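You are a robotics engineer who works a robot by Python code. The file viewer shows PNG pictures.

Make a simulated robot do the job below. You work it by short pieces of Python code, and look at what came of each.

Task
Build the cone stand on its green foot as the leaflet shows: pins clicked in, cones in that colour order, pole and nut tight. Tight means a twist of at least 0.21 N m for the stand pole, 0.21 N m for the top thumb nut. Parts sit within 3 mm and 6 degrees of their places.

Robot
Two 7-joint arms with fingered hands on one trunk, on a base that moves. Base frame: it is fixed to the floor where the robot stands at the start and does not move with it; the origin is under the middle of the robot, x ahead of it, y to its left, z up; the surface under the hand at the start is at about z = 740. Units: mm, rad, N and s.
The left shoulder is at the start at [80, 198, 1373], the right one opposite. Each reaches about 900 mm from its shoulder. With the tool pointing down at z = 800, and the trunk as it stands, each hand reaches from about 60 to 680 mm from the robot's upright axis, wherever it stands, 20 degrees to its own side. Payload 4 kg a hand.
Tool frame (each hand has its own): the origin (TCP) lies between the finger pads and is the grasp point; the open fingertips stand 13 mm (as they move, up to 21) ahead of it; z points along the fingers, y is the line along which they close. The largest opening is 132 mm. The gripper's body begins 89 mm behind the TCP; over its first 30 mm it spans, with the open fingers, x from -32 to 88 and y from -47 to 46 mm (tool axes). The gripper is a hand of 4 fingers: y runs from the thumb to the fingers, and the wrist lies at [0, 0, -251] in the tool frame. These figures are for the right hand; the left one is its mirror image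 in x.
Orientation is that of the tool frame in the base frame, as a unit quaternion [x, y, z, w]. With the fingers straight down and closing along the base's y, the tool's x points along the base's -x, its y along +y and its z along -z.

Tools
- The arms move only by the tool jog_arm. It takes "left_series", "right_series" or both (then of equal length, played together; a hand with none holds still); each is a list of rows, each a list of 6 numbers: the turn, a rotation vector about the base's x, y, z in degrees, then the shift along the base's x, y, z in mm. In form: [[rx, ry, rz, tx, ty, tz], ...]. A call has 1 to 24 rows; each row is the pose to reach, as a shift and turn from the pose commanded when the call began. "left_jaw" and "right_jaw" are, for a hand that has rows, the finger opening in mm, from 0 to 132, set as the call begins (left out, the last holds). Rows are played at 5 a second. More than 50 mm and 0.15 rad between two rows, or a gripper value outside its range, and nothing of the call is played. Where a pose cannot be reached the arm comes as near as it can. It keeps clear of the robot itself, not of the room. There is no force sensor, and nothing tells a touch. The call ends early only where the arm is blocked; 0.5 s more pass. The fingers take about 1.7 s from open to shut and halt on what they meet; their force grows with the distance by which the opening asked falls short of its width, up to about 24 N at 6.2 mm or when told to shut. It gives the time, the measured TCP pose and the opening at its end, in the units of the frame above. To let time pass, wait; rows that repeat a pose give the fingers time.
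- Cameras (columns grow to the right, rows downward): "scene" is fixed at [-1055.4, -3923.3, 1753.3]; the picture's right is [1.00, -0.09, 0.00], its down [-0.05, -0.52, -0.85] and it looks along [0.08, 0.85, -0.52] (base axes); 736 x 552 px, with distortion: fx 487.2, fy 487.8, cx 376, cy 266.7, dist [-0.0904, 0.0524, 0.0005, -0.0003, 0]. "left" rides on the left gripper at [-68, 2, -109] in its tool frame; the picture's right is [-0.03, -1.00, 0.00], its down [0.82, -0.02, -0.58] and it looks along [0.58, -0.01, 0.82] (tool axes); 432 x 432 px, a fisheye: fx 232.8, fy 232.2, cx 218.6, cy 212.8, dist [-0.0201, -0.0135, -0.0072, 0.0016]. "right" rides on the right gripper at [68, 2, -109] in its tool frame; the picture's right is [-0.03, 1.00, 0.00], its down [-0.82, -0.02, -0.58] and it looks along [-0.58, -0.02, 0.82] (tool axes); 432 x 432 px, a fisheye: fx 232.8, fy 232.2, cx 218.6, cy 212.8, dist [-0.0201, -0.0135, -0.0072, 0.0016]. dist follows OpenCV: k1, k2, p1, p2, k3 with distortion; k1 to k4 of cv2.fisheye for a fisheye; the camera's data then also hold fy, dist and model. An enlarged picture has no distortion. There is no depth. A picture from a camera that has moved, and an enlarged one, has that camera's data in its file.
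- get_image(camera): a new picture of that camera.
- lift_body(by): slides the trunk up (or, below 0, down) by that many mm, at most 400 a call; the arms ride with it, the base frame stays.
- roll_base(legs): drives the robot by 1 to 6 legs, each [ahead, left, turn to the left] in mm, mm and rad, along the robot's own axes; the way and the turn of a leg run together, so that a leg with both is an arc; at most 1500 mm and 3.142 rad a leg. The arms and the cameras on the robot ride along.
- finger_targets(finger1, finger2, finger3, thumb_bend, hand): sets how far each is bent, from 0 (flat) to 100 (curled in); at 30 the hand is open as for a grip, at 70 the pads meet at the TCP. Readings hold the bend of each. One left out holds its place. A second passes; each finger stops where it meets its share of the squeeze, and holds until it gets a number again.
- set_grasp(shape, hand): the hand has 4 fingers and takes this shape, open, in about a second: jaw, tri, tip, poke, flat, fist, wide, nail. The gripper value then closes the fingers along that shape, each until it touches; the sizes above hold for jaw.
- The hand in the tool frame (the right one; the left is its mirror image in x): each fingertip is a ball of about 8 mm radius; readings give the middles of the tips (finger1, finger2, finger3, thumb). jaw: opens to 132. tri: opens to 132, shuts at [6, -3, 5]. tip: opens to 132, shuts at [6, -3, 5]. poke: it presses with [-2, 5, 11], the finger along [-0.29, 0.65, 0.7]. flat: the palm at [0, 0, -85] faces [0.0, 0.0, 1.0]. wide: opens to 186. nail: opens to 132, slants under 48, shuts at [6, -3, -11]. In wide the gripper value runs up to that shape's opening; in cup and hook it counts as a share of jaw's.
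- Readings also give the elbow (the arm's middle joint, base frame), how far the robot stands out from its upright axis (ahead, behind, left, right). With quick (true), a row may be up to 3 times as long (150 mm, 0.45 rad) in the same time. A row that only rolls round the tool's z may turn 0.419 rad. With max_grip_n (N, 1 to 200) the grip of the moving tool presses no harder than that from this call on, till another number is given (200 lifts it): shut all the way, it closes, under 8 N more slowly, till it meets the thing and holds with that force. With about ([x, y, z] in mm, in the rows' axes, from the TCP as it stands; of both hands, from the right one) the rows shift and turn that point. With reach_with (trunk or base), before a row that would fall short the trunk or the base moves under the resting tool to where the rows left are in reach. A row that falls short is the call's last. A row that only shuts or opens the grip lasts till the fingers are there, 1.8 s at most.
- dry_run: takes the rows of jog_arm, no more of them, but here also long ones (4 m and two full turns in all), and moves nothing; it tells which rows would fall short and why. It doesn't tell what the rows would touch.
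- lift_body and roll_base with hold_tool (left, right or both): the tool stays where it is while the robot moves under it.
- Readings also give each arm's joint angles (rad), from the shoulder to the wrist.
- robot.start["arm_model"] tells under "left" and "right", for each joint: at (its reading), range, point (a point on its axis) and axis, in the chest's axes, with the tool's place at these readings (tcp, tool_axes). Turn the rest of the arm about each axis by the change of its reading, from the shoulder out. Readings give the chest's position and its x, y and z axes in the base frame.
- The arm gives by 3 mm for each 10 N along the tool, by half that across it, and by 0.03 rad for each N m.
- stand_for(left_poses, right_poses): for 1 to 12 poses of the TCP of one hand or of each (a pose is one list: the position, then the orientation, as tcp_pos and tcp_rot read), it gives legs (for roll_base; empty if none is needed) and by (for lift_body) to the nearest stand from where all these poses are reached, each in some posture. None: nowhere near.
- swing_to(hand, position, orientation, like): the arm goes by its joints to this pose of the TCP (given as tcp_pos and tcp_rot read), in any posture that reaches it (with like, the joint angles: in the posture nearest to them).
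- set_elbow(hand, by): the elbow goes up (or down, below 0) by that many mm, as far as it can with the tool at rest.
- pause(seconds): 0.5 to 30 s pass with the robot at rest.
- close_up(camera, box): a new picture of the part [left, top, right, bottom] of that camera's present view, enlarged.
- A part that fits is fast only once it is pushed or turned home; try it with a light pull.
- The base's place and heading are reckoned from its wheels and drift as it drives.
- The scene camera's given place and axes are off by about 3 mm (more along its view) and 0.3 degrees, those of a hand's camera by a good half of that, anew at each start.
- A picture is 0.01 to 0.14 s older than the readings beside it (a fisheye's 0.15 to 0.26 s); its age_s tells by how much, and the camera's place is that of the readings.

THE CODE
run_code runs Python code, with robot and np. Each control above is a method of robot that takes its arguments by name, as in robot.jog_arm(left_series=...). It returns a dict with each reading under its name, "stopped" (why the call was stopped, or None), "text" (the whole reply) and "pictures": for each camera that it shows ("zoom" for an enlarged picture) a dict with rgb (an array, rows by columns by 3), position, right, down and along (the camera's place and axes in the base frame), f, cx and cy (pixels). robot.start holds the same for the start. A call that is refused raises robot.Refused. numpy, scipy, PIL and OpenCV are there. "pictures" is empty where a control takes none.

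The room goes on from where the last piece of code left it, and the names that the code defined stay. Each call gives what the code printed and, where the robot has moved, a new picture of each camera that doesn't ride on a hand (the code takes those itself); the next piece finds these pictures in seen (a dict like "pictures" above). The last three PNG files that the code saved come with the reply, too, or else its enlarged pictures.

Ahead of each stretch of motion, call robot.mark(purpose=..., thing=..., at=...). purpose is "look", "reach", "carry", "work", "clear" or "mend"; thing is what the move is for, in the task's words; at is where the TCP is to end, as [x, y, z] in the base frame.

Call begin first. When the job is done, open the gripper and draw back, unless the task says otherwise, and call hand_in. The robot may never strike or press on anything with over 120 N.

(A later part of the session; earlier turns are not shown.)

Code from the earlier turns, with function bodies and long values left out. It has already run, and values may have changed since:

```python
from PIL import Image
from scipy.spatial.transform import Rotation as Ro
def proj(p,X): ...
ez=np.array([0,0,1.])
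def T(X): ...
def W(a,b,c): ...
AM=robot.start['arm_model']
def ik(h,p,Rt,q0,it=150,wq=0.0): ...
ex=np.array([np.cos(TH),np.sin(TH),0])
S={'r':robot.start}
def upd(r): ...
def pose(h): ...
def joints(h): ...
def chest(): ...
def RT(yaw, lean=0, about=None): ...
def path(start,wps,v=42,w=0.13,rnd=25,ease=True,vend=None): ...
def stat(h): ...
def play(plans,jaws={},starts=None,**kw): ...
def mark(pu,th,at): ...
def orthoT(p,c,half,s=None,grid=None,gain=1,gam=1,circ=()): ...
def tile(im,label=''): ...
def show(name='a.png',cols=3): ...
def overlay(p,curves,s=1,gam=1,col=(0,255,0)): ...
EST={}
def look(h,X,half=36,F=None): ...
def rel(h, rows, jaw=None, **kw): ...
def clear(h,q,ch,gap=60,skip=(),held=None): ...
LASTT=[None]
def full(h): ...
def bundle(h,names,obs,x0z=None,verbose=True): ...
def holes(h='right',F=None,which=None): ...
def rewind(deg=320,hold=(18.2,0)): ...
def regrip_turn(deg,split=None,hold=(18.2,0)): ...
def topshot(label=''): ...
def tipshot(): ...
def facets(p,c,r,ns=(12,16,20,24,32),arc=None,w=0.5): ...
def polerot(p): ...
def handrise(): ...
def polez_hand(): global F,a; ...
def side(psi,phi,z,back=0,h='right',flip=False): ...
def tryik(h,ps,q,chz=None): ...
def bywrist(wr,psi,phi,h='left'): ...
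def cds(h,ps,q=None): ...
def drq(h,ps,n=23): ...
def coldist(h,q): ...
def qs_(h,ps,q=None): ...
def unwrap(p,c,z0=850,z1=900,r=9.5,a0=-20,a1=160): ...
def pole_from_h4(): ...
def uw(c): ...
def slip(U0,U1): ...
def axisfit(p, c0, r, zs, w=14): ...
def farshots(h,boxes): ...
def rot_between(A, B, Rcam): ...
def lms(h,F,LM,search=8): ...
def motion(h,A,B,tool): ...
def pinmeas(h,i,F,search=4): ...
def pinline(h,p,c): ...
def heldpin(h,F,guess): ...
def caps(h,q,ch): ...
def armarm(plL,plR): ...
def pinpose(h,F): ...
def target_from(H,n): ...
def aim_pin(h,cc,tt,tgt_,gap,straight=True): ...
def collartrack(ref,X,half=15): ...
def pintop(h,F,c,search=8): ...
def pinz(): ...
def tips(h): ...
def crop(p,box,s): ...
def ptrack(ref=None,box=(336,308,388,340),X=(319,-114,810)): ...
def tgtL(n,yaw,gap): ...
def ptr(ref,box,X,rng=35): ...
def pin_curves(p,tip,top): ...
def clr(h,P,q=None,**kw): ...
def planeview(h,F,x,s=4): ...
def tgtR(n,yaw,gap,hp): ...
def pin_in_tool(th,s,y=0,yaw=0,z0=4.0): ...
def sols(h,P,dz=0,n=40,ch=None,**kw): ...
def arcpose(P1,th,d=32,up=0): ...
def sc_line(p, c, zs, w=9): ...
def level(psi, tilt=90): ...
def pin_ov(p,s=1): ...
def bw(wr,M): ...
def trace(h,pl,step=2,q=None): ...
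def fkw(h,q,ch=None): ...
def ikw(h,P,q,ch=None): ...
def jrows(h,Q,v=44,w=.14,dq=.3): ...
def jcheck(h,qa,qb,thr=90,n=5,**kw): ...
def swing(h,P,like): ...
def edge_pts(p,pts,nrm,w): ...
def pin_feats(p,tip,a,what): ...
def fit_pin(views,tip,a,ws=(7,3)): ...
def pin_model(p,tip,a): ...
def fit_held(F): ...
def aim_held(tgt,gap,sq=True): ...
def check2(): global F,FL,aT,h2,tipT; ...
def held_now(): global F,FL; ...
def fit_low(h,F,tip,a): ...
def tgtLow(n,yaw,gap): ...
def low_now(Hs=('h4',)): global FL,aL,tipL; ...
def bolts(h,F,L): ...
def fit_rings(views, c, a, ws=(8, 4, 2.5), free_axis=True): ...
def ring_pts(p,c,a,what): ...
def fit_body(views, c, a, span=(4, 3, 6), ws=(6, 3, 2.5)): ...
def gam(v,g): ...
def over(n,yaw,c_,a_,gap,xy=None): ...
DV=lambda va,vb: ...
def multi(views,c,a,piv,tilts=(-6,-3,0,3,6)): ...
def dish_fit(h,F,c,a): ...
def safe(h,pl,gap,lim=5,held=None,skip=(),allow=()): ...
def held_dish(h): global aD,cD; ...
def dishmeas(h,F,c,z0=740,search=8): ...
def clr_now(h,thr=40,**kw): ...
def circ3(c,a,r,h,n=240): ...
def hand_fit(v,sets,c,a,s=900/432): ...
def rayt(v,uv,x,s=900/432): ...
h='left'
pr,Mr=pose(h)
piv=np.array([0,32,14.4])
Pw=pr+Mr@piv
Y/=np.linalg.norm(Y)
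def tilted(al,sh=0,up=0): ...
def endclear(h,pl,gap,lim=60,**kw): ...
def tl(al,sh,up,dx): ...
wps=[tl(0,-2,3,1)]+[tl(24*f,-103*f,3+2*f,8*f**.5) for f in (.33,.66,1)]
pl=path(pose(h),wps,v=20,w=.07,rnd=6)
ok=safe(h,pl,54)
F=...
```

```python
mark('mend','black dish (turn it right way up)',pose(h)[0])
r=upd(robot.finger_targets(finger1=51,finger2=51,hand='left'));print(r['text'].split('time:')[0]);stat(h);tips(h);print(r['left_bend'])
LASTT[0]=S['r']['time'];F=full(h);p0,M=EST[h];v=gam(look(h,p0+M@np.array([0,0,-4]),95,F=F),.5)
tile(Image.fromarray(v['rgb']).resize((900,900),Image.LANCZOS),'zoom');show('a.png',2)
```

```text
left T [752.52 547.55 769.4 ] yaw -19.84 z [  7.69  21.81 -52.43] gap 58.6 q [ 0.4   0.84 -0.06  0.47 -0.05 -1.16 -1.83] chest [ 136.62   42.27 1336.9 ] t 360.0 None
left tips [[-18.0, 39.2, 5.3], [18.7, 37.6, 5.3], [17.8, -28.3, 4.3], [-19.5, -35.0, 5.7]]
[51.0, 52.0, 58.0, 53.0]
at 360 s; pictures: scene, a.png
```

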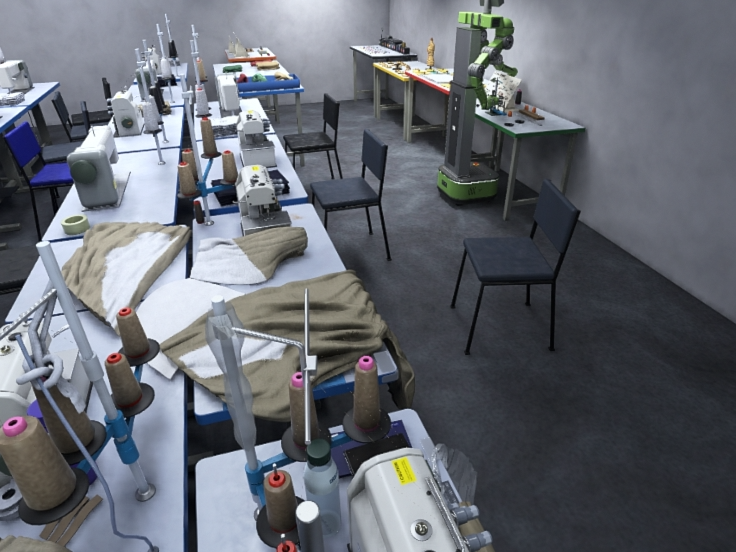

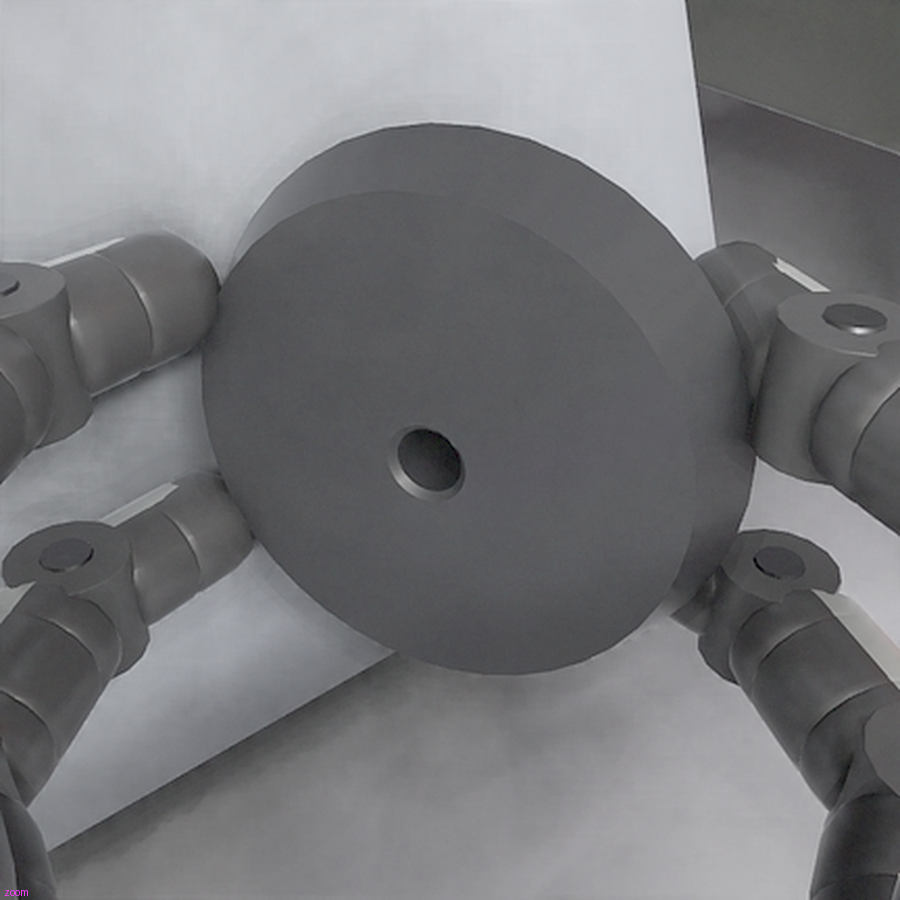

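```python
sets=[((33.5,0),[(202,380),(387,191),(550,240),(650,332),(695,480),(650,620),(505,674),(360,632),(255,525),(265,232)]),((39,11),[(350,139),(435,123),(570,157),(690,252),(753,440),(710,575)])]
c,a=hand_fit(v,sets,p0+M@np.array([-2,3,-8]),M@np.array([0,-.37,.93]))
print('bottom centre tool',M.T@(c-p0),'axis',T(a),'tilt',np.degrees(np.arccos(-a[2])),T(c))
P=circ3(c,a,39,11);Pv=P[P[:,2].argmin()];print('pivot',T(Pv))
tt=np.array(S['r']['left_fingertips'])
for t_ in tt:
    d=p0+M@t_-Pv;print('tip d,h,s',-d@Y,d[2]+Pv[2]-740,np.hypot(d@Y,d[2]),'lateral',d@np.cross(Y,ez))
```

```text
rms 1.625086672808631
bottom centre tool [-2.57  3.39 -7.97] axis [ 0.29  0.67 -0.69] tilt 46.74758429119448 [748.07 543.59 775.58]
pivot [740.25 526.59 739.64]
tip d,h,s -8.785552264126782 9.046896061475422 12.870728807256965 lateral 13.935850197022111
tip d,h,s -7.254992010751487 9.54629999840563 12.277974867165891 lateral -22.76371357448012
tip d,h,s 52.63523174764668 37.059437899452064 64.58020241466066 lateral -21.864635709661957
tip d,h,s 59.2626717163468 38.631051612956185 70.93859048264594 lateral 15.441490728187405
at 360 s; pictures: none, as the robot has not moved
```

```python
pr2,Mr2=pose(h);tm=tt[2:].mean(0);t0=pr2+Mr2@tm;ax_=np.cross(ez,Y)
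def arcp(d,hh,al):
    M_=Ro.from_rotvec(ax_*np.radians(al-24)).as_matrix()@Mr2;return t0+Y*(56-d)+ez*(hh-38)-M_@tm,M_
wps=[arcp(46,46,24),arcp(33,53,22),arcp(17,57,16),arcp(0,58,10),arcp(-20,56,4),arcp(-38,55,0)]
pl=path(pose(h),wps,v=11,w=.06,rnd=4);ok=safe(h,pl,58);endclear(h,pl,58)
if ok:
    mark('mend','black dish (turn it right way up)',wps[-1][0]);play({h:pl})
    F=full(h);tile(Image.fromarray(gam(F,.7)['rgb']).resize((864,864)),'left');show('a.png',2)
```

```text
left 12 rows; col 254 q [ 0.41  0.66  0.2   0.59  0.54 -1.76 -1.78] {'leaflet': (12, 'fore', 1), 'wall': (28, 'fing', 0), 'red': (20, 'cam', 0)}
every row is in reach
  end {'leaflet': (39, 'fore'), 'wall': (35, 'wrist'), 'black': (52, 'fing'), 'red': (47, 'cam')}
left T [722.39 457.29 801.4 ] yaw -19.96 z [ -0.19   0.17 -57.3 ] gap 59.7 q [ 0.4   0.64  0.22  0.6   0.54 -1.76 -1.78] chest [ 136.5   42.2 1336.9] t 363.0 None
at 363 s; pictures: scene, a.png
```

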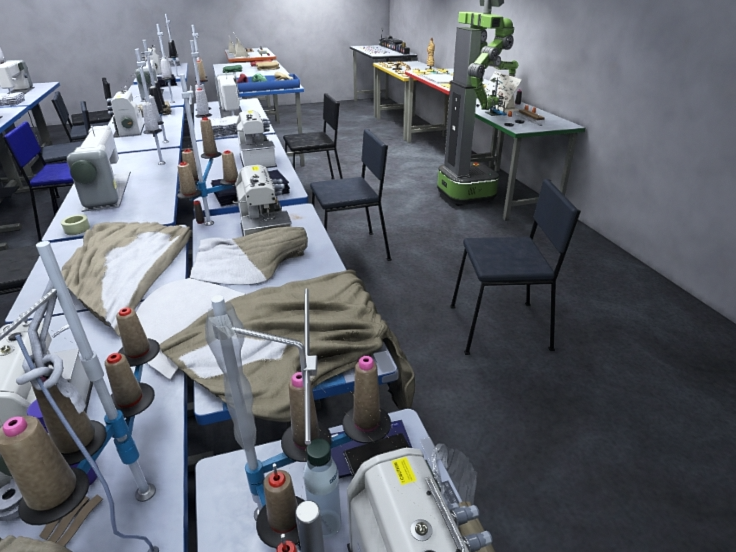

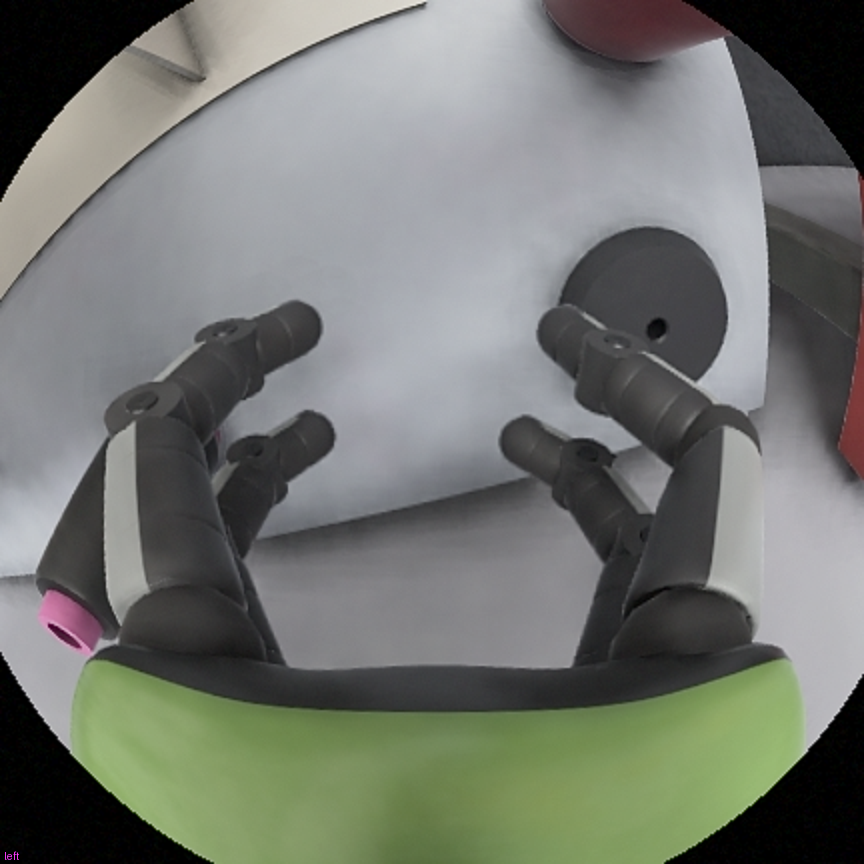

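```python
p0,M=EST[h];v=gam(look(h,W(738,552,752),55,F=F),.5)
tile(Image.fromarray(v['rgb']).resize((900,900),Image.LANCZOS),'zoom');tile(orthoT(F,(720,520,750),(110,130),s=3.4,grid=20,gam=.7));show('a.png',2)
```

```text
at 363 s; pictures: a.png
```

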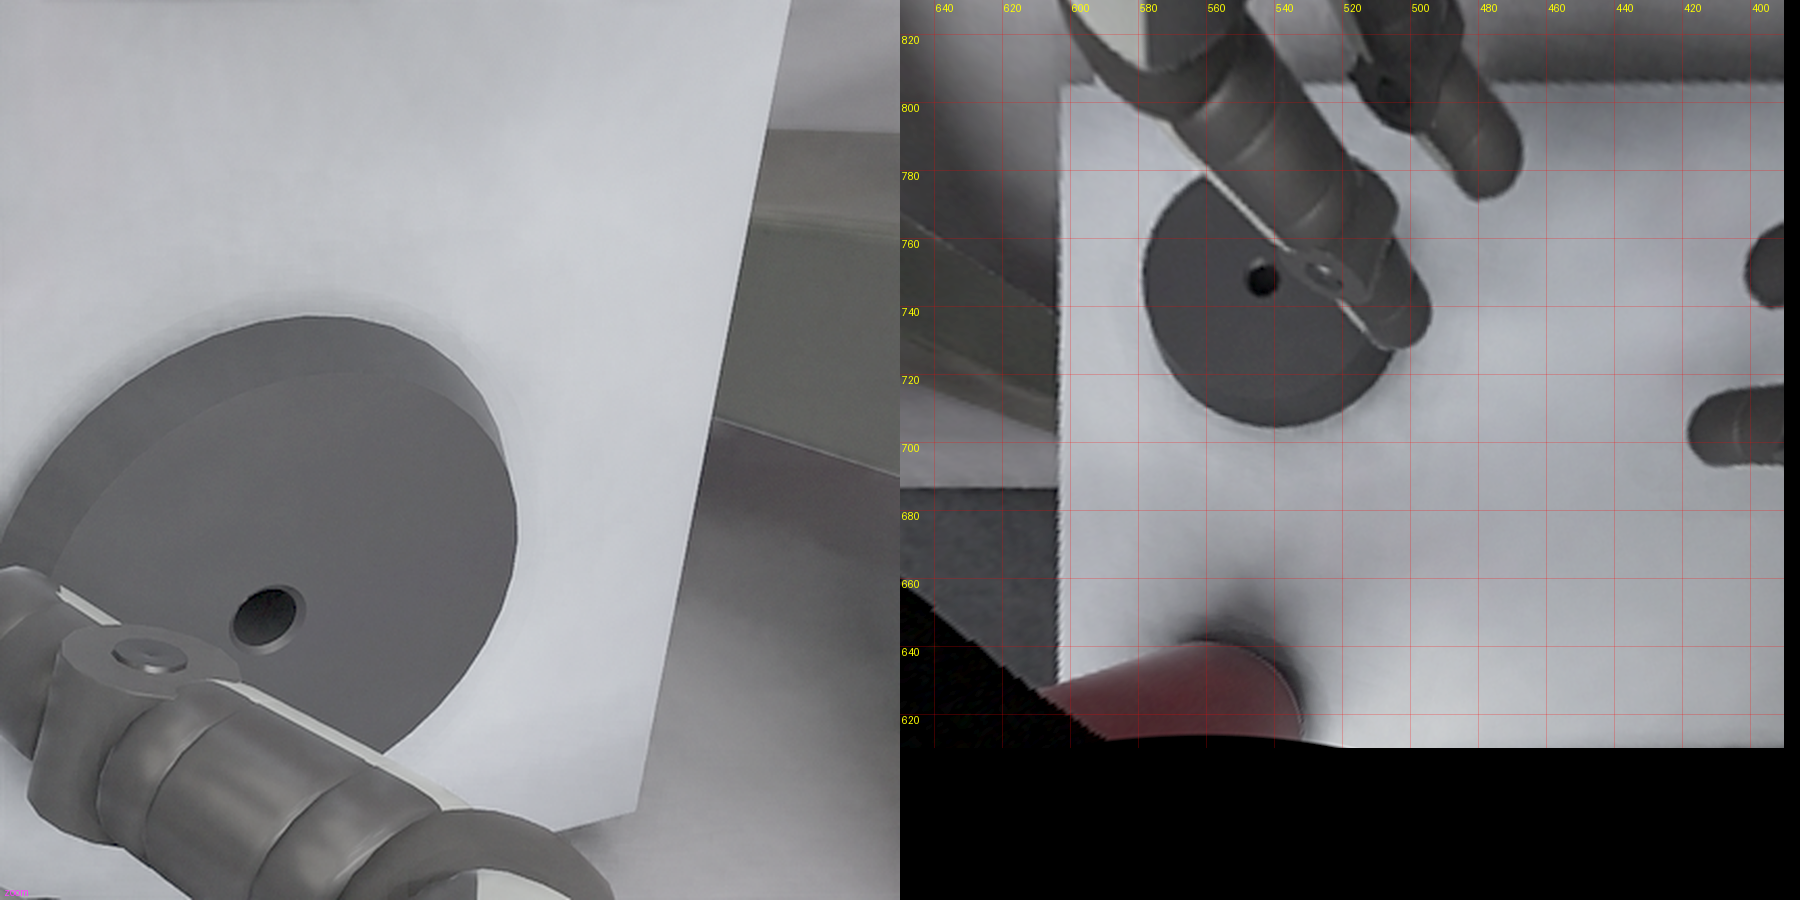

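```python
sets=[((33.5,0),[(60,553),(150,447),(250,390),(345,371),(440,390),(500,450),(517,530),(487,630),(440,703),(385,752)]),((39,11),[(5,535),(85,420),(170,358),(300,316),(390,326),(455,375)]),((4.46,1),[(268,589),(296,605),(270,642),(236,632)])]
c,a=hand_fit(v,sets,W(742,541,758),-ez+0*ex)
print(T(c),T(a),'tilt',np.degrees(np.arccos(-a[2])))
for r_,h_ in ((39,11),(9,18)):
    P=circ3(c,a,r_,h_);print(T(P[P[:,2].argmin()]),T(P[P[:,2].argmax()]))
# quasi-static cage: y to the right, h up
poly=np.array([[0,0],[39,0],[33.5,11],[0,11.]])
def sd(P):
    d=np.full(P.shape[:-1],1e9);ins=np.ones(P.shape[:-1],bool)
    for i in range(3):
        A,B=poly[i],poly[i+1];e=B-A;t=np.clip(((P-A)@e)/(e@e),0,1);d=np.minimum(d,np.linalg.norm(P-A-t[...,None]*e,axis=-1));ins&=((P-A)@np.array([e[1],-e[0]]))<0
    return np.where(ins,-d,d)
def fing(gap,hh,s):
    tip=np.array([gap/2+8,hh]);lam=np.radians(43+13*gap/53);dip=tip+21.6*np.array([np.cos(lam),np.sin(lam)]);pip=dip+33*np.array([np.cos(lam+.28),np.sin(lam+.28)])
    P=np.vstack([np.linspace(tip,dip,23),np.linspace(dip,pip,12)[1:]]);P[:,0]*=s;return P
def cage(gap,hh,th0=10):
    A,B=fing(gap,hh,-1),fing(gap,hh,1);ys=np.arange(-10,50,.1)
    for th in np.arange(th0,91,.5):
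        t=np.radians(th);u=np.array([-np.cos(t),np.sin(t)]);n=np.array([np.sin(t),np.cos(t)]);res=[]
        for P in (A,B):
            d=P[None]-np.stack([ys,0*ys],1)[:,None];res.append(sd(np.stack([np.hypot(d@u-39,18),d@n],-1))-8)
        under=((A[0]-np.stack([ys,0*ys],1))@n<0)
        okk=(res[0].min(1)>=0)&(res[1].min(1)>=0)&under
        if okk.any():
            i=np.where(okk)[0][-1];k=res[0][i].argmin();Pt=B[res[1][i].argmin()]-[ys[i],0];rr=np.array([np.hypot(Pt@u-39,18),Pt@n])
            return '%4.0f k%2d s%2.0f y%2.0f n%2.0f'%(th,k,(A[0]-[ys[i],0])@u,ys[i],rr[1])
    return '        ---        '
print('   h'+''.join('%21d'%g for g in (57,54,51,48,44,40,34,28,20,12)))
for hh in (9,12,15,18,21,24,28,32,36,40,45,50):
    print('%4d'%hh+''.join('%21s'%cage(g,hh) for g in (57,54,51,48,44,40,34,28,20,12)))
```

```text
rms 1.410376830600978
[744.26 541.11 757.96] [ 0.03 -0.02 -1.  ] tilt 2.053309251917385
[713.61 564.55 745.57] [775.85 517.61 748.36]
[737.63 546.18 739.65] [751.99 535.35 740.29]
   h                   57                   54                   51                   48                   44                   40                   34                   28                   20                   12
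   9   20 k14 s69 y33 n10   22 k18 s65 y31 n10   24 k21 s61 y29 n10   28 k24 s57 y27 n10   32 k25 s51 y25 n10   35 k27 s46 y22 n11   40 k29 s39 y18 n11   44 k30 s33 y14 n12   50 k32 s25 y 9 n12   54 k33 s18 y 4 n13
  12   21 k13 s69 y33 n12   24 k16 s65 y31 n13   26 k20 s62 y29 n13   28 k23 s58 y27 n13   33 k25 s52 y24 n13   36 k26 s47 y21 n14   42 k28 s40 y17 n14   46 k30 s33 y13 n15   52 k32 s25 y 8 n16   66 k 0 s17 y 0 n17
  15   22 k11 s70 y33 n15   25 k15 s66 y31 n15   28 k18 s62 y29 n15   30 k23 s59 y27 n16   34 k24 s53 y24 n16   38 k26 s48 y21 n16   43 k28 s41 y17 n17   48 k29 s34 y13 n17   53 k31 s27 y 7 n18   76 k 0 s18 y-2 n19
  18   23 k 8 s72 y34 n17   26 k12 s68 y32 n17   28 k16 s64 y30 n18   30 k19 s61 y28 n18   34 k23 s55 y25 n18   38 k25 s50 y22 n18   44 k27 s43 y17 n18   48 k28 s37 y13 n19   54 k30 s30 y 8 n19   76 k 0 s21 y-1 n19
  21   22 k 2 s77 y38 n19   25 k 7 s73 y35 n19   28 k11 s69 y33 n19   30 k15 s64 y30 n19   34 k19 s59 y27 n19   37 k23 s54 y24 n19   42 k25 s47 y20 n19   48 k27 s41 y15 n19   54 k29 s33 y10 n19   76 k 0 s24 y-0 n19
  24   16 k 0 s90 y50 n19   16 k 0 s88 y50 n19   16 k 0 s85 y48 n19   27 k 6 s73 y37 n19   31 k12 s66 y33 n19   35 k17 s61 y29 n19   40 k23 s53 y24 n19   46 k26 s46 y19 n19   52 k28 s38 y12 n19   76 k 0 s27 y 0 n19
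  28   18 k 0 s91 y50 n22   18 k 0 s89 y50 n22   19 k 0 s88 y50 n21   19 k 0 s87 y50 n21   20 k 0 s85 y50 n20   32 k 8 s70 y37 n19   38 k16 s61 y30 n19   44 k23 s53 y24 n19   52 k26 s43 y16 n19   75 k 0 s31 y 2 n19
  32   20 k 0 s92 y50 n25   21 k 0 s91 y50 n25   21 k 0 s89 y50 n24   22 k 0 s88 y50 n23   22 k 0 s86 y50 n22   22 k 0 s84 y50 n21   35 k 7 s70 y37 n19   42 k16 s59 y29 n19   50 k24 s49 y20 n19   75 k 0 s35 y 3 n19
  36   23 k 0 s94 y50 n28   23 k 0 s92 y50 n27   24 k 0 s91 y50 n26   24 k 0 s89 y50 n26   24 k 0 s88 y50 n25   25 k 0 s86 y50 n23   26 k 0 s83 y50 n21   40 k 9 s67 y35 n19   49 k 0 s55 y24 n19   76 k 0 s39 y 4 n19
  40   25 k 0 s95 y50 n31   26 k 0 s94 y50 n30   26 k 0 s92 y50 n29   26 k 0 s91 y50 n28   27 k 0 s89 y50 n27   28 k 0 s88 y50 n25   28 k 0 s85 y50 n23   30 k 0 s82 y50 n20   49 k 0 s60 y27 n19   76 k 0 s43 y 5 n19
  45   28 k 0 s97 y50 n33   28 k 0 s96 y50 n33   28 k 0 s95 y50 n32   29 k 0 s93 y50 n31   30 k 0 s92 y50 n29   30 k 0 s90 y50 n28   31 k 0 s87 y50 n26   32 k 0 s85 y50 n23   49 k 0 s67 y32 n19   76 k 0 s49 y 6 n19
  50  30 k 0 s100 y50 n36   30 k 0 s99 y50 n36   31 k 0 s97 y50 n34   32 k 0 s96 y50 n33   32 k 0 s94 y50 n31   33 k 0 s93 y50 n30   34 k 0 s90 y50 n28   35 k 0 s88 y50 n25   36 k 0 s84 y50 n21   75 k 0 s54 y 8 n19
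at 363 s; pictures: none, as the robot has not moved
```

```python
print(np.array(AM['left']['range']).round(2).tolist())
cd4=np.array([743.8,541.4])
def cagepose(yaw,al,hb,gap=55,off=25,c_=cd4):
    M0=RT(yaw);Y_=M0[:,1];M_=Ro.from_rotvec(np.cross(ez,Y_)*np.radians(al)).as_matrix()@M0
    return W(c_[0],c_[1],740+hb)-Y_*off-M_@np.array([0,-(gap/2+8),5]),M_
for yaw in (-20,-30,-40,-50):
  for dz in (0,-15,-30):
    P=cagepose(yaw,10.5,22);ch=chest();ch=(ch[0]+ez*dz,ch[1]);q,e,_=ik(h,ch[1].T@(P[0]-ch[0]),ch[1].T@P[1],joints(h))
    print(yaw,dz,T(P[0]),'e %.1f'%e,q.round(2),{n:(round(d),k) for n,(d,k) in clear(h,q,ch,gap=55).items() if d<50})
print({k:S['r'][k] for k in S['r'] if 'out' in k or 'base' in k or 'elbow' in k})
```

```text
[[-1.87, 1.87], [-1.15, 2.16], [-0.45, 1.66], [0.03, 2.57], [-2.86, 2.86], [-2.86, 2.86], [-3.0, 3.0]]
-20 0 [740.1  531.24 760.45] e 12.4 [ 0.45  1.   -0.18  0.39  0.2  -1.25 -1.97] {'leaflet': (38, 'fore'), 'wall': (40, 'wrist'), 'red': (9, 'cam')}
-20 -15 [740.1  531.24 760.45] e 1.6 [ 0.45  1.06 -0.21  0.33  0.2  -1.24 -1.97] {'leaflet': (40, 'fore'), 'wall': (34, 'wrist'), 'red': (13, 'cam')}
-20 -30 [740.1  531.24 760.45] e 0.2 [ 0.45  0.88 -0.02  0.45  0.26 -1.41 -1.93] {'leaflet': (20, 'fore'), 'wall': (32, 'wrist'), 'red': (14, 'cam')}
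-30 0 [738.39 532.03 760.45] e 3.9 [ 0.47  0.99 -0.19  0.38  0.22 -1.22 -2.18] {'leaflet': (35, 'fore'), 'wall': (35, 'fing'), 'red': (6, 'cam')}
-30 -15 [738.39 532.03 760.45] e 0.1 [ 0.47  0.9  -0.07  0.44  0.26 -1.32 -2.15] {'leaflet': (24, 'fore'), 'wall': (32, 'fing'), 'red': (8, 'cam')}
-30 -30 [738.39 532.03 760.45] e 0.1 [ 0.47  0.81  0.03  0.53  0.31 -1.44 -2.12] {'leaflet': (10, 'fore'), 'wall': (32, 'fing'), 'red': (8, 'cam')}
-40 0 [736.85 533.11 760.45] e 0.2 [ 0.48  1.   -0.17  0.35  0.24 -1.18 -2.39] {'leaflet': (34, 'fore'), 'wall': (29, 'fing'), 'red': (5, 'cam')}
-40 -15 [736.85 533.11 760.45] e 0.1 [ 0.48  0.83 -0.02  0.51  0.31 -1.36 -2.34] {'leaflet': (15, 'fore'), 'wall': (29, 'fing'), 'red': (5, 'cam')}
-40 -30 [736.85 533.11 760.45] e 0.2 [ 0.48  0.76  0.05  0.58  0.34 -1.45 -2.31] {'leaflet': (3, 'fore'), 'wall': (29, 'fing'), 'red': (5, 'cam')}
-50 0 [735.51 534.45 760.45] e 0.2 [ 0.5   0.9  -0.1   0.44  0.3  -1.24 -2.58] {'leaflet': (23, 'fore'), 'wall': (27, 'fing'), 'red': (11, 'cam')}
-50 -15 [735.51 534.45 760.45] e 0.2 [ 0.5   0.8  -0.    0.55  0.35 -1.37 -2.54] {'leaflet': (9, 'fore'), 'wall': (27, 'fing'), 'red': (11, 'cam')}
-50 -30 [735.51 534.45 760.45] e 0.1 [ 0.5   0.74  0.06  0.61  0.38 -1.46 -2.51] {'leaflet': (-1, 'fore'), 'wall': (27, 'fing'), 'red': (11, 'cam')}
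{'left_elbow': [361.0, 427.9, 1120.1], 'right_elbow': [7.9, -262.8, 1151.3], 'stands out': [637.0, 275.0, 490.0, 366.0]}
at 363 s; pictures: none, as the robot has not moved
```

```python
P=cagepose(-52,10.5,36);Pm=cagepose(-40,9,50);Pm=(Pm[0]+W(-4,-25,0),Pm[1])
pl=path(pose(h),[Pm,P],v=25,w=.11,rnd=12);ok=safe(h,pl,55);endclear(h,pl,55)
if ok:
    mark('mend','black dish (turn it right way up)',P[0]);play({h:pl},{h:55})
    F=full(h);tips(h);p0,M=EST[h];v=gam(look(h,W(*cd4,754),90,F=F),.5);c0=W(*cd4,758)
    tile(overlay(v,[proj(v,circ3(c0,-ez,33.5,0,60)),proj(v,circ3(c0,-ez,39,11,60)),proj(v,circ3(c0,-ez,4.46,1,20))],900/432));tile(Image.fromarray(gam(F,.7)['rgb']).resize((864,864)),'left');show('a.png',2)
```

```text
left 7 rows; col 257 q [ 0.5   0.79  0.    0.54  0.35 -1.36 -2.59] {'leaflet': (22, 'fore', 5), 'wall': (27, 'fing', 6), 'red': (8, 'cam', 4)}
every row is in reach
  end {'leaflet': (22, 'fore'), 'wall': (27, 'fing'), 'red': (13, 'cam')}
left T [735.36 536.18 772.  ] yaw -52.09 z [  8.48   6.1  -56.34] gap 55.4 q [ 0.51  0.79  0.02  0.54  0.36 -1.37 -2.59] chest [ 136.47   42.51 1336.8 ] t 365.2 None
left tips [[-18.5, 35.8, 4.0], [18.2, 35.5, 4.6], [17.5, -35.1, 4.2], [-19.5, -35.0, 5.7]]
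at 366 s; pictures: scene, a.png
```

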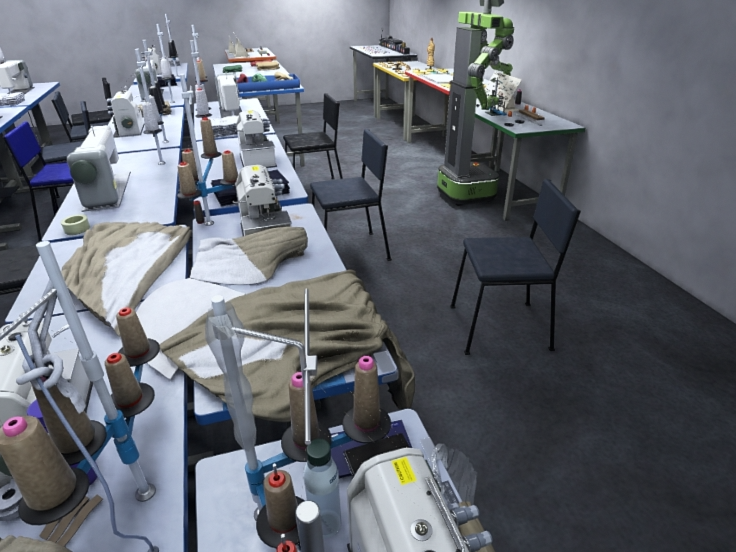

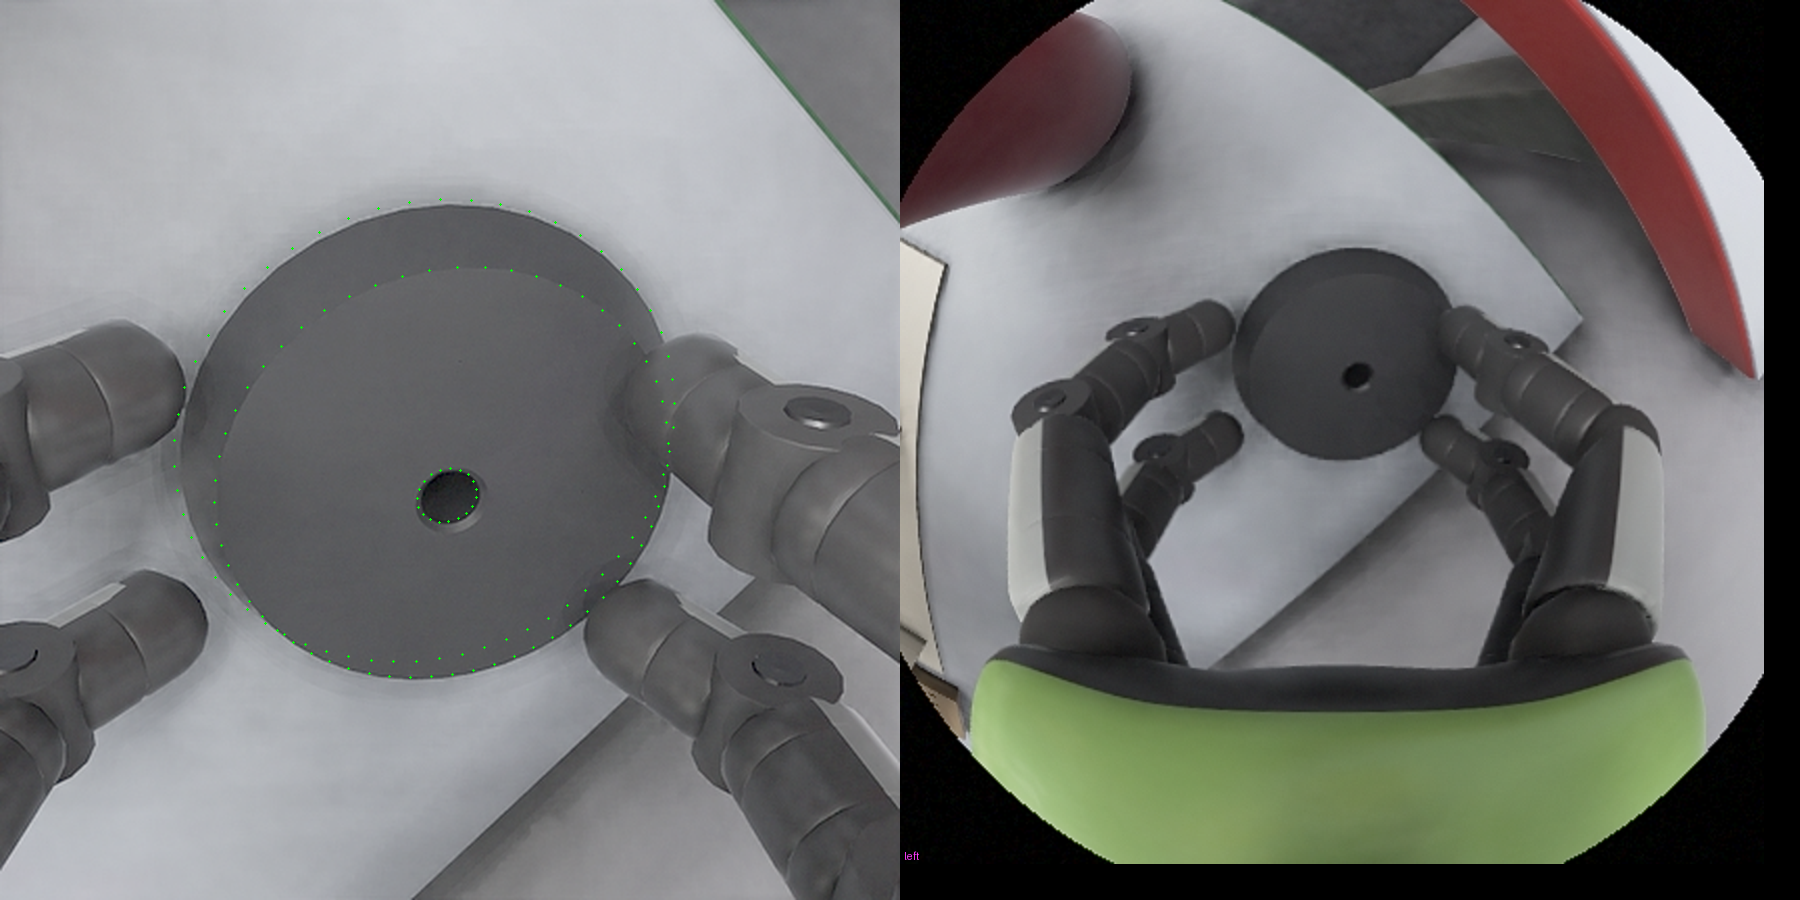

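```python
sets=[((33.5,0),[(218,495),(247,388),(330,310),(470,268),(580,297),(250,600),(415,678),(520,652)]),((39,11),[(181,450),(225,320),(330,234),(450,205),(570,232),(650,315),(670,440)]),((4.46,1),[(450,469),(479,495),(445,523),(419,500)])]
c,a=hand_fit(v,sets,c0,-ez+0*ex);print(T(c),T(a))
Y=RT(-52)[:,1];X_=RT(-52)[:,0]
def tiprel(c):
    p0,M=EST[h]
    for t_ in np.array(S['r'][h+'_fingertips']):
        d=p0+M@t_-c;print('tip x %.1f y %.1f h %.1f'%(d@X_,d@Y,d[2]+c[2]-740))
tiprel(c)
p0,M=EST[h];tt=np.array(S['r'][h+'_fingertips']);st_=p0+M@tt[2:].mean(0)
d=(c-Y*23+ez*4)-st_;d+=X_*(-(d@X_)+(c-p0)@X_);print(T(d))
mark('mend','black dish (turn it right way up)',p0+d)
dT=T(d);rel(h,[[dT[0],dT[1],dT[2]*.4],[dT[0],dT[1],dT[2]*.75],list(dT)])
F=full(h);tips(h);tiprel(c);v=gam(look(h,W(*cd4,754),95,F=F),.5);tile(Image.fromarray(v['rgb']).resize((900,900),Image.LANCZOS));show('a.png',2)
```

```text
rms 0.748599325416816
[744.72 541.03 756.47] [ 0.02 -0.01 -1.  ]
tip x -21.5 y 44.6 h 22.3
tip x 15.2 y 44.2 h 22.0
tip x 14.3 y -25.2 h 35.3
tip x -22.7 y -25.3 h 33.5
[  0.15  -3.84 -13.91]
left T [735.89 530.83 761.1 ] yaw -51.97 z [  8.66   6.4  -56.28] gap 55.7 q [ 0.5   0.84 -0.05  0.47  0.33 -1.27 -2.61] chest [ 134.42   42.06 1336.5 ] t 366.8 None
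left tips [[-18.2, 34.8, 4.3], [18.2, 35.5, 4.6], [17.2, -35.7, 5.0], [-18.2, -36.3, 4.8]]
tip x -16.9 y 45.8 h 10.2
tip x 19.5 y 46.4 h 10.0
tip x 18.3 y -23.6 h 22.9
tip x -17.1 y -24.1 h 23.0
at 367 s; pictures: scene, a.png
```

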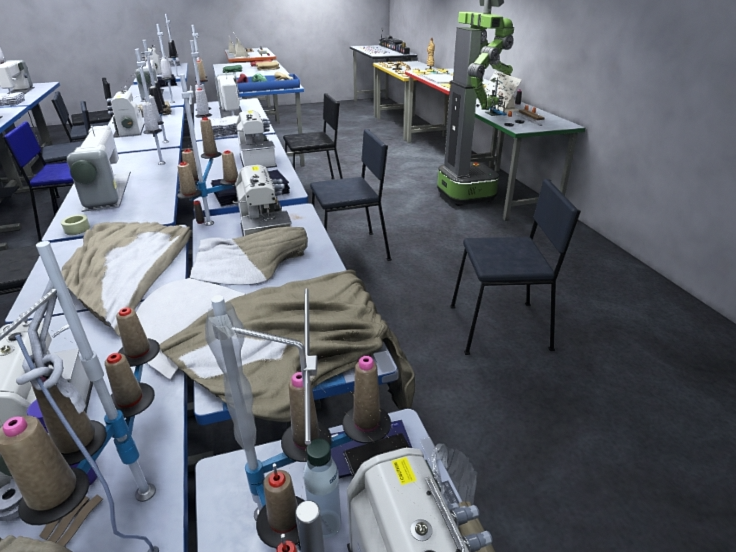

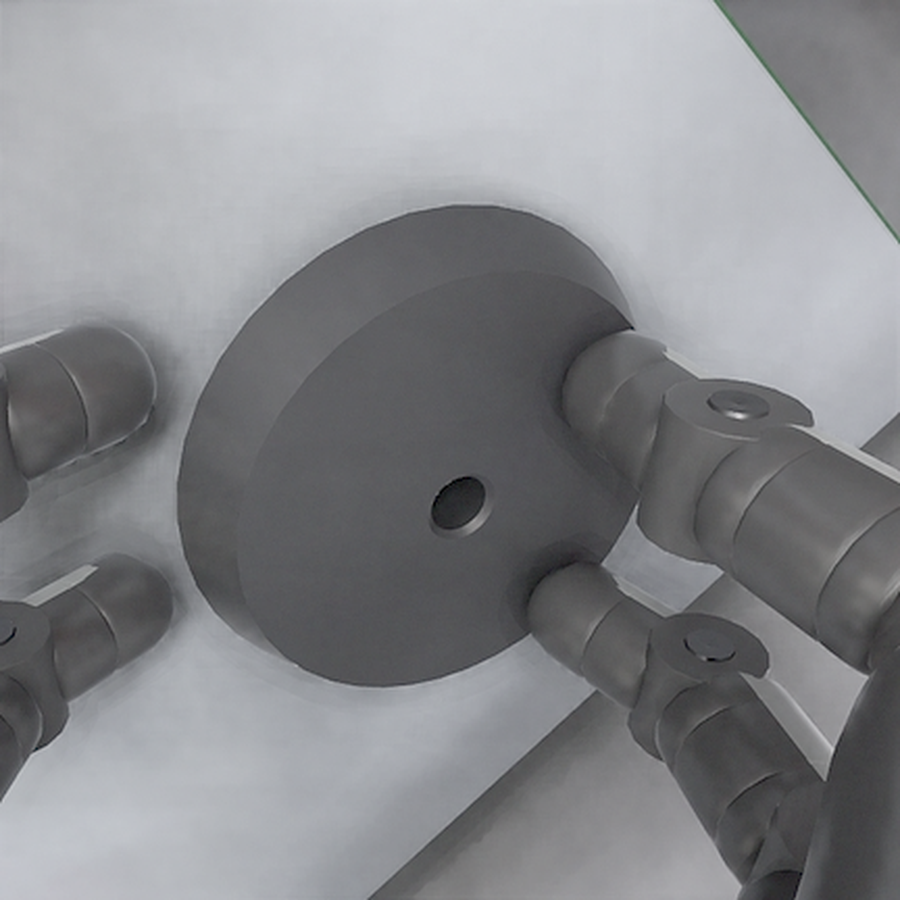

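```python
t0_=S['r']['time'];rel(h,[[0,0,0]],jaw=0,max_grip_n=3);tips(h)
F=full(h);tips(h);tiprel(c);v=gam(look(h,W(*cd4,757),95,F=F),.5);tile(Image.fromarray(v['rgb']).resize((900,900),Image.LANCZOS));show('a.png',2)
```

```text
left T [737.64 532.69 761.4 ] yaw -52.10 z [  8.85   6.27 -56.26] gap 45.0 q [ 0.5   0.84 -0.04  0.47  0.33 -1.27 -2.61] chest [ 134.66   42.21 1336.5 ] t 368.0 None
left tips [[-18.8, 29.6, 5.5], [18.0, 29.4, 5.0], [17.9, -32.6, 4.7], [-17.4, -30.5, 5.9]]
left tips [[-18.5, 30.0, 6.1], [18.0, 31.8, 5.2], [17.8, -28.8, 6.1], [-17.6, -27.7, 5.7]]
tip x -16.3 y 38.6 h 10.3
tip x 20.1 y 40.5 h 11.1
tip x 19.8 y -19.1 h 22.0
tip x -15.6 y -17.9 h 22.0
at 368 s; pictures: scene, a.png
```

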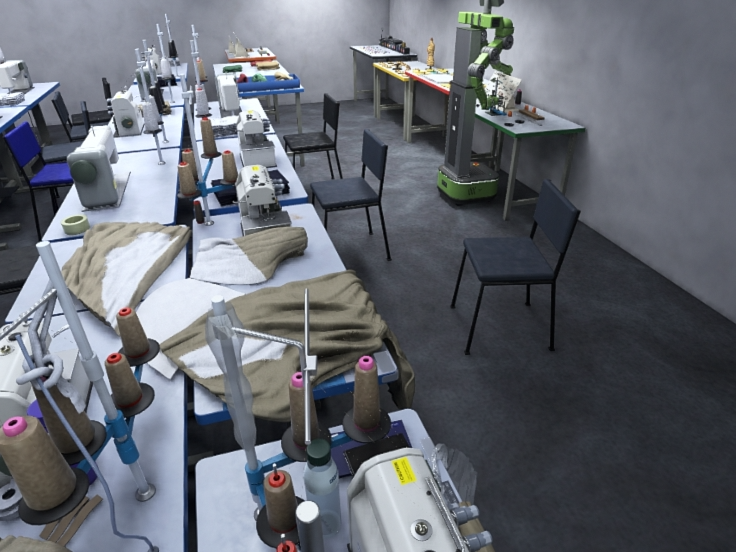

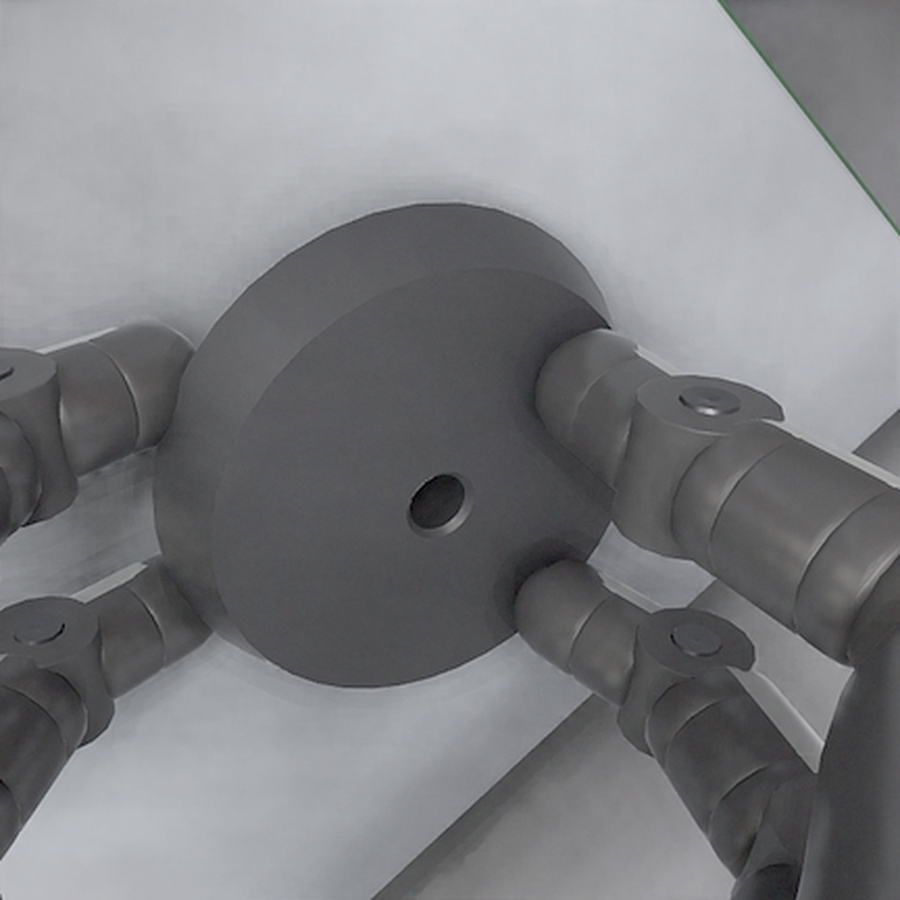

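```python
rel(h,[[0,0,.6*(i+1)] for i in range(8)]);tips(h)
F=full(h);tips(h);tiprel(c);v=gam(look(h,W(*cd4,760),95,F=F),.5);tile(Image.fromarray(v['rgb']).resize((900,900),Image.LANCZOS));show('a.png',2)
```

```text
left T [736.23 532.81 769.4 ] yaw -51.97 z [  9.14   6.75 -56.16] gap 24.0 q [ 0.5   0.79  0.    0.53  0.34 -1.33 -2.6 ] chest [ 134.4    41.96 1336.5 ] t 370.6 None
left tips [[-17.6, 44.0, 4.7], [17.7, 42.6, 4.4], [18.3, -13.1, 6.0], [-19.4, -11.2, 7.1]]
left tips [[-17.8, 47.5, 5.5], [17.9, 45.8, 5.7], [17.9, -9.5, 6.3], [-19.1, -7.5, 5.5]]
tip x -17.1 y 56.0 h 14.4
tip x 18.6 y 54.2 h 14.8
tip x 18.4 y -0.1 h 25.2
tip x -18.6 y 2.1 h 25.4
at 371 s; pictures: scene, a.png
```

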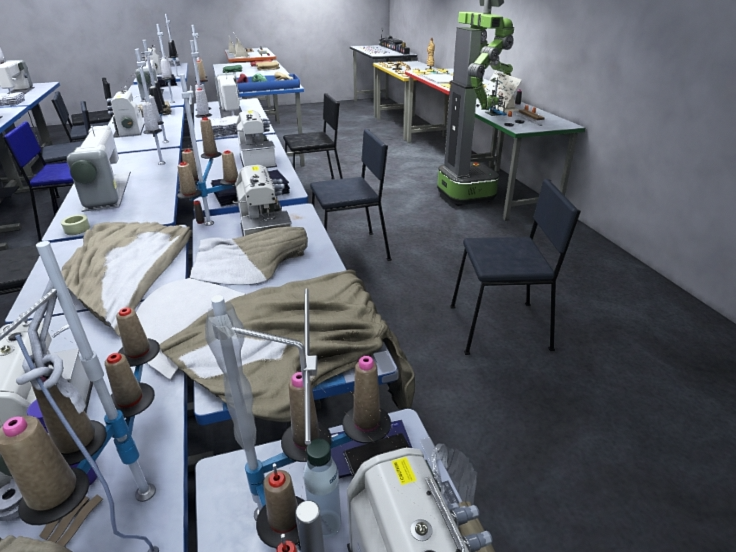

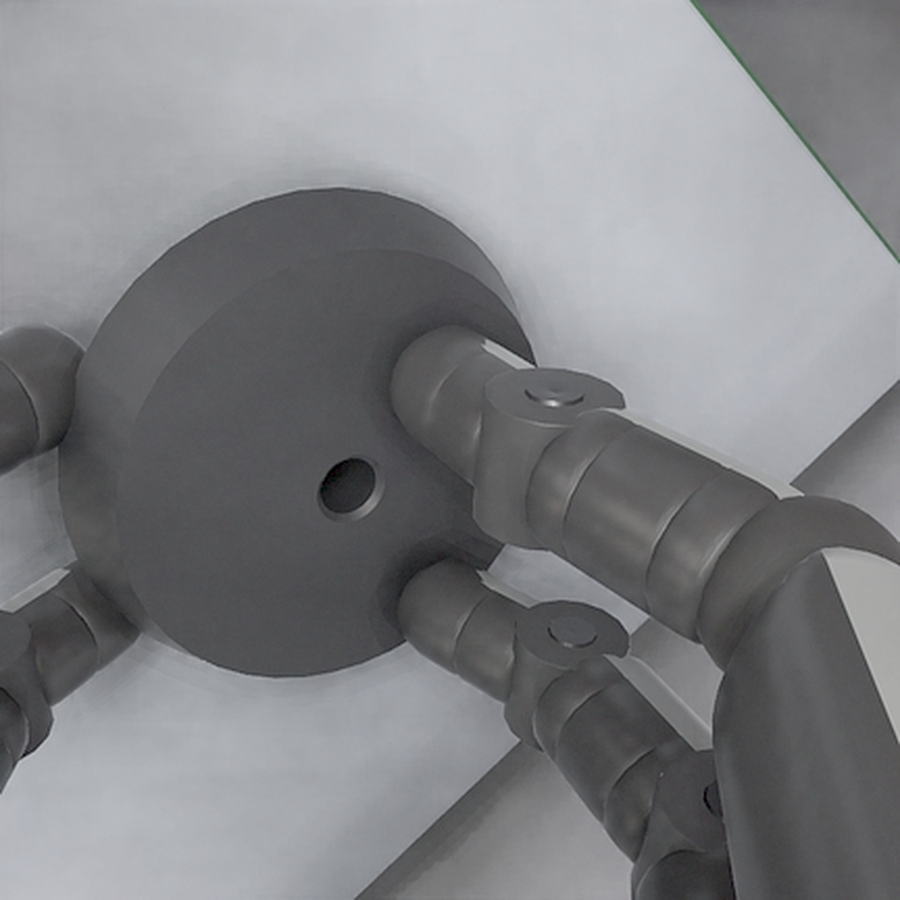

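```python
sets=[((33.5,0),[(117,505),(135,408),(230,295),(370,250),(480,278),(160,625),(280,677),(395,647)]),((39,11),[(59,480),(85,350),(190,235),(335,188),(450,222),(520,310),(110,605)]),((4.46,1),[(352,459),(376,482),(345,512),(320,492)])]
c1,a1=hand_fit(v,sets,c+Y*16+ez*2,-ez+Y*.3);print(T(c1),T(a1),np.degrees(np.arccos(-a1[2])))
def dishrel(c1,a1):
    p0,M=EST[h];P=circ3(c1,a1,39,11);print('foot',T(P[P[:,2].argmin()]),'top',T(P[P[:,2].argmax()]))
    for t_ in np.array(S['r'][h+'_fingertips']):
        d=p0+M@t_-c1;hh=d@a1;print('tip radial %.1f depth from bottom %.1f'%(np.linalg.norm(d-hh*a1),hh))
dishrel(c1,a1);print(S['r']['left_bend'])
```

```text
rms 0.977515690197812
[732.73 534.44 760.63] [-0.18 -0.18 -0.97] 14.560890270727693
foot [757.84 558.8  740.18] top [704.04 505.84 759.79]
tip radial 42.5 depth from bottom 16.2
tip radial 43.1 depth from bottom 16.4
tip radial 24.1 depth from bottom -7.2
tip radial 18.9 depth from bottom -7.9
[46.0, 47.0, 69.0, 70.0]
at 371 s; pictures: none, as the robot has not moved
```

```python
rel(h,[[0,0,.4*(i+1)] for i in range(14)]);tips(h)
F=full(h);tips(h);tiprel(c);v=gam(look(h,W(738,538,764),95,F=F),.5);tile(Image.fromarray(v['rgb']).resize((900,900),Image.LANCZOS));show('a.png',2)
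```

```text
left T [735.03 532.47 772.8 ] yaw -52.16 z [  8.53   6.6  -56.28] gap 20.2 q [ 0.5   0.76  0.04  0.56  0.36 -1.37 -2.58] chest [ 134.85   42.16 1336.4 ] t 374.2 None
left tips [[-18.5, 43.5, 4.5], [18.7, 41.7, 6.0], [17.7, -5.7, 4.3], [-18.4, -4.2, 5.1]]
left tips [[-18.5, 43.5, 4.5], [18.7, 41.7, 6.0], [17.7, -5.7, 4.3], [-18.4, -4.2, 5.1]]
tip x -18.4 y 54.4 h 20.7
tip x 18.8 y 52.4 h 19.7
tip x 17.8 y 6.2 h 30.4
tip x -18.3 y 7.5 h 29.2
at 375 s; pictures: scene, a.png
```

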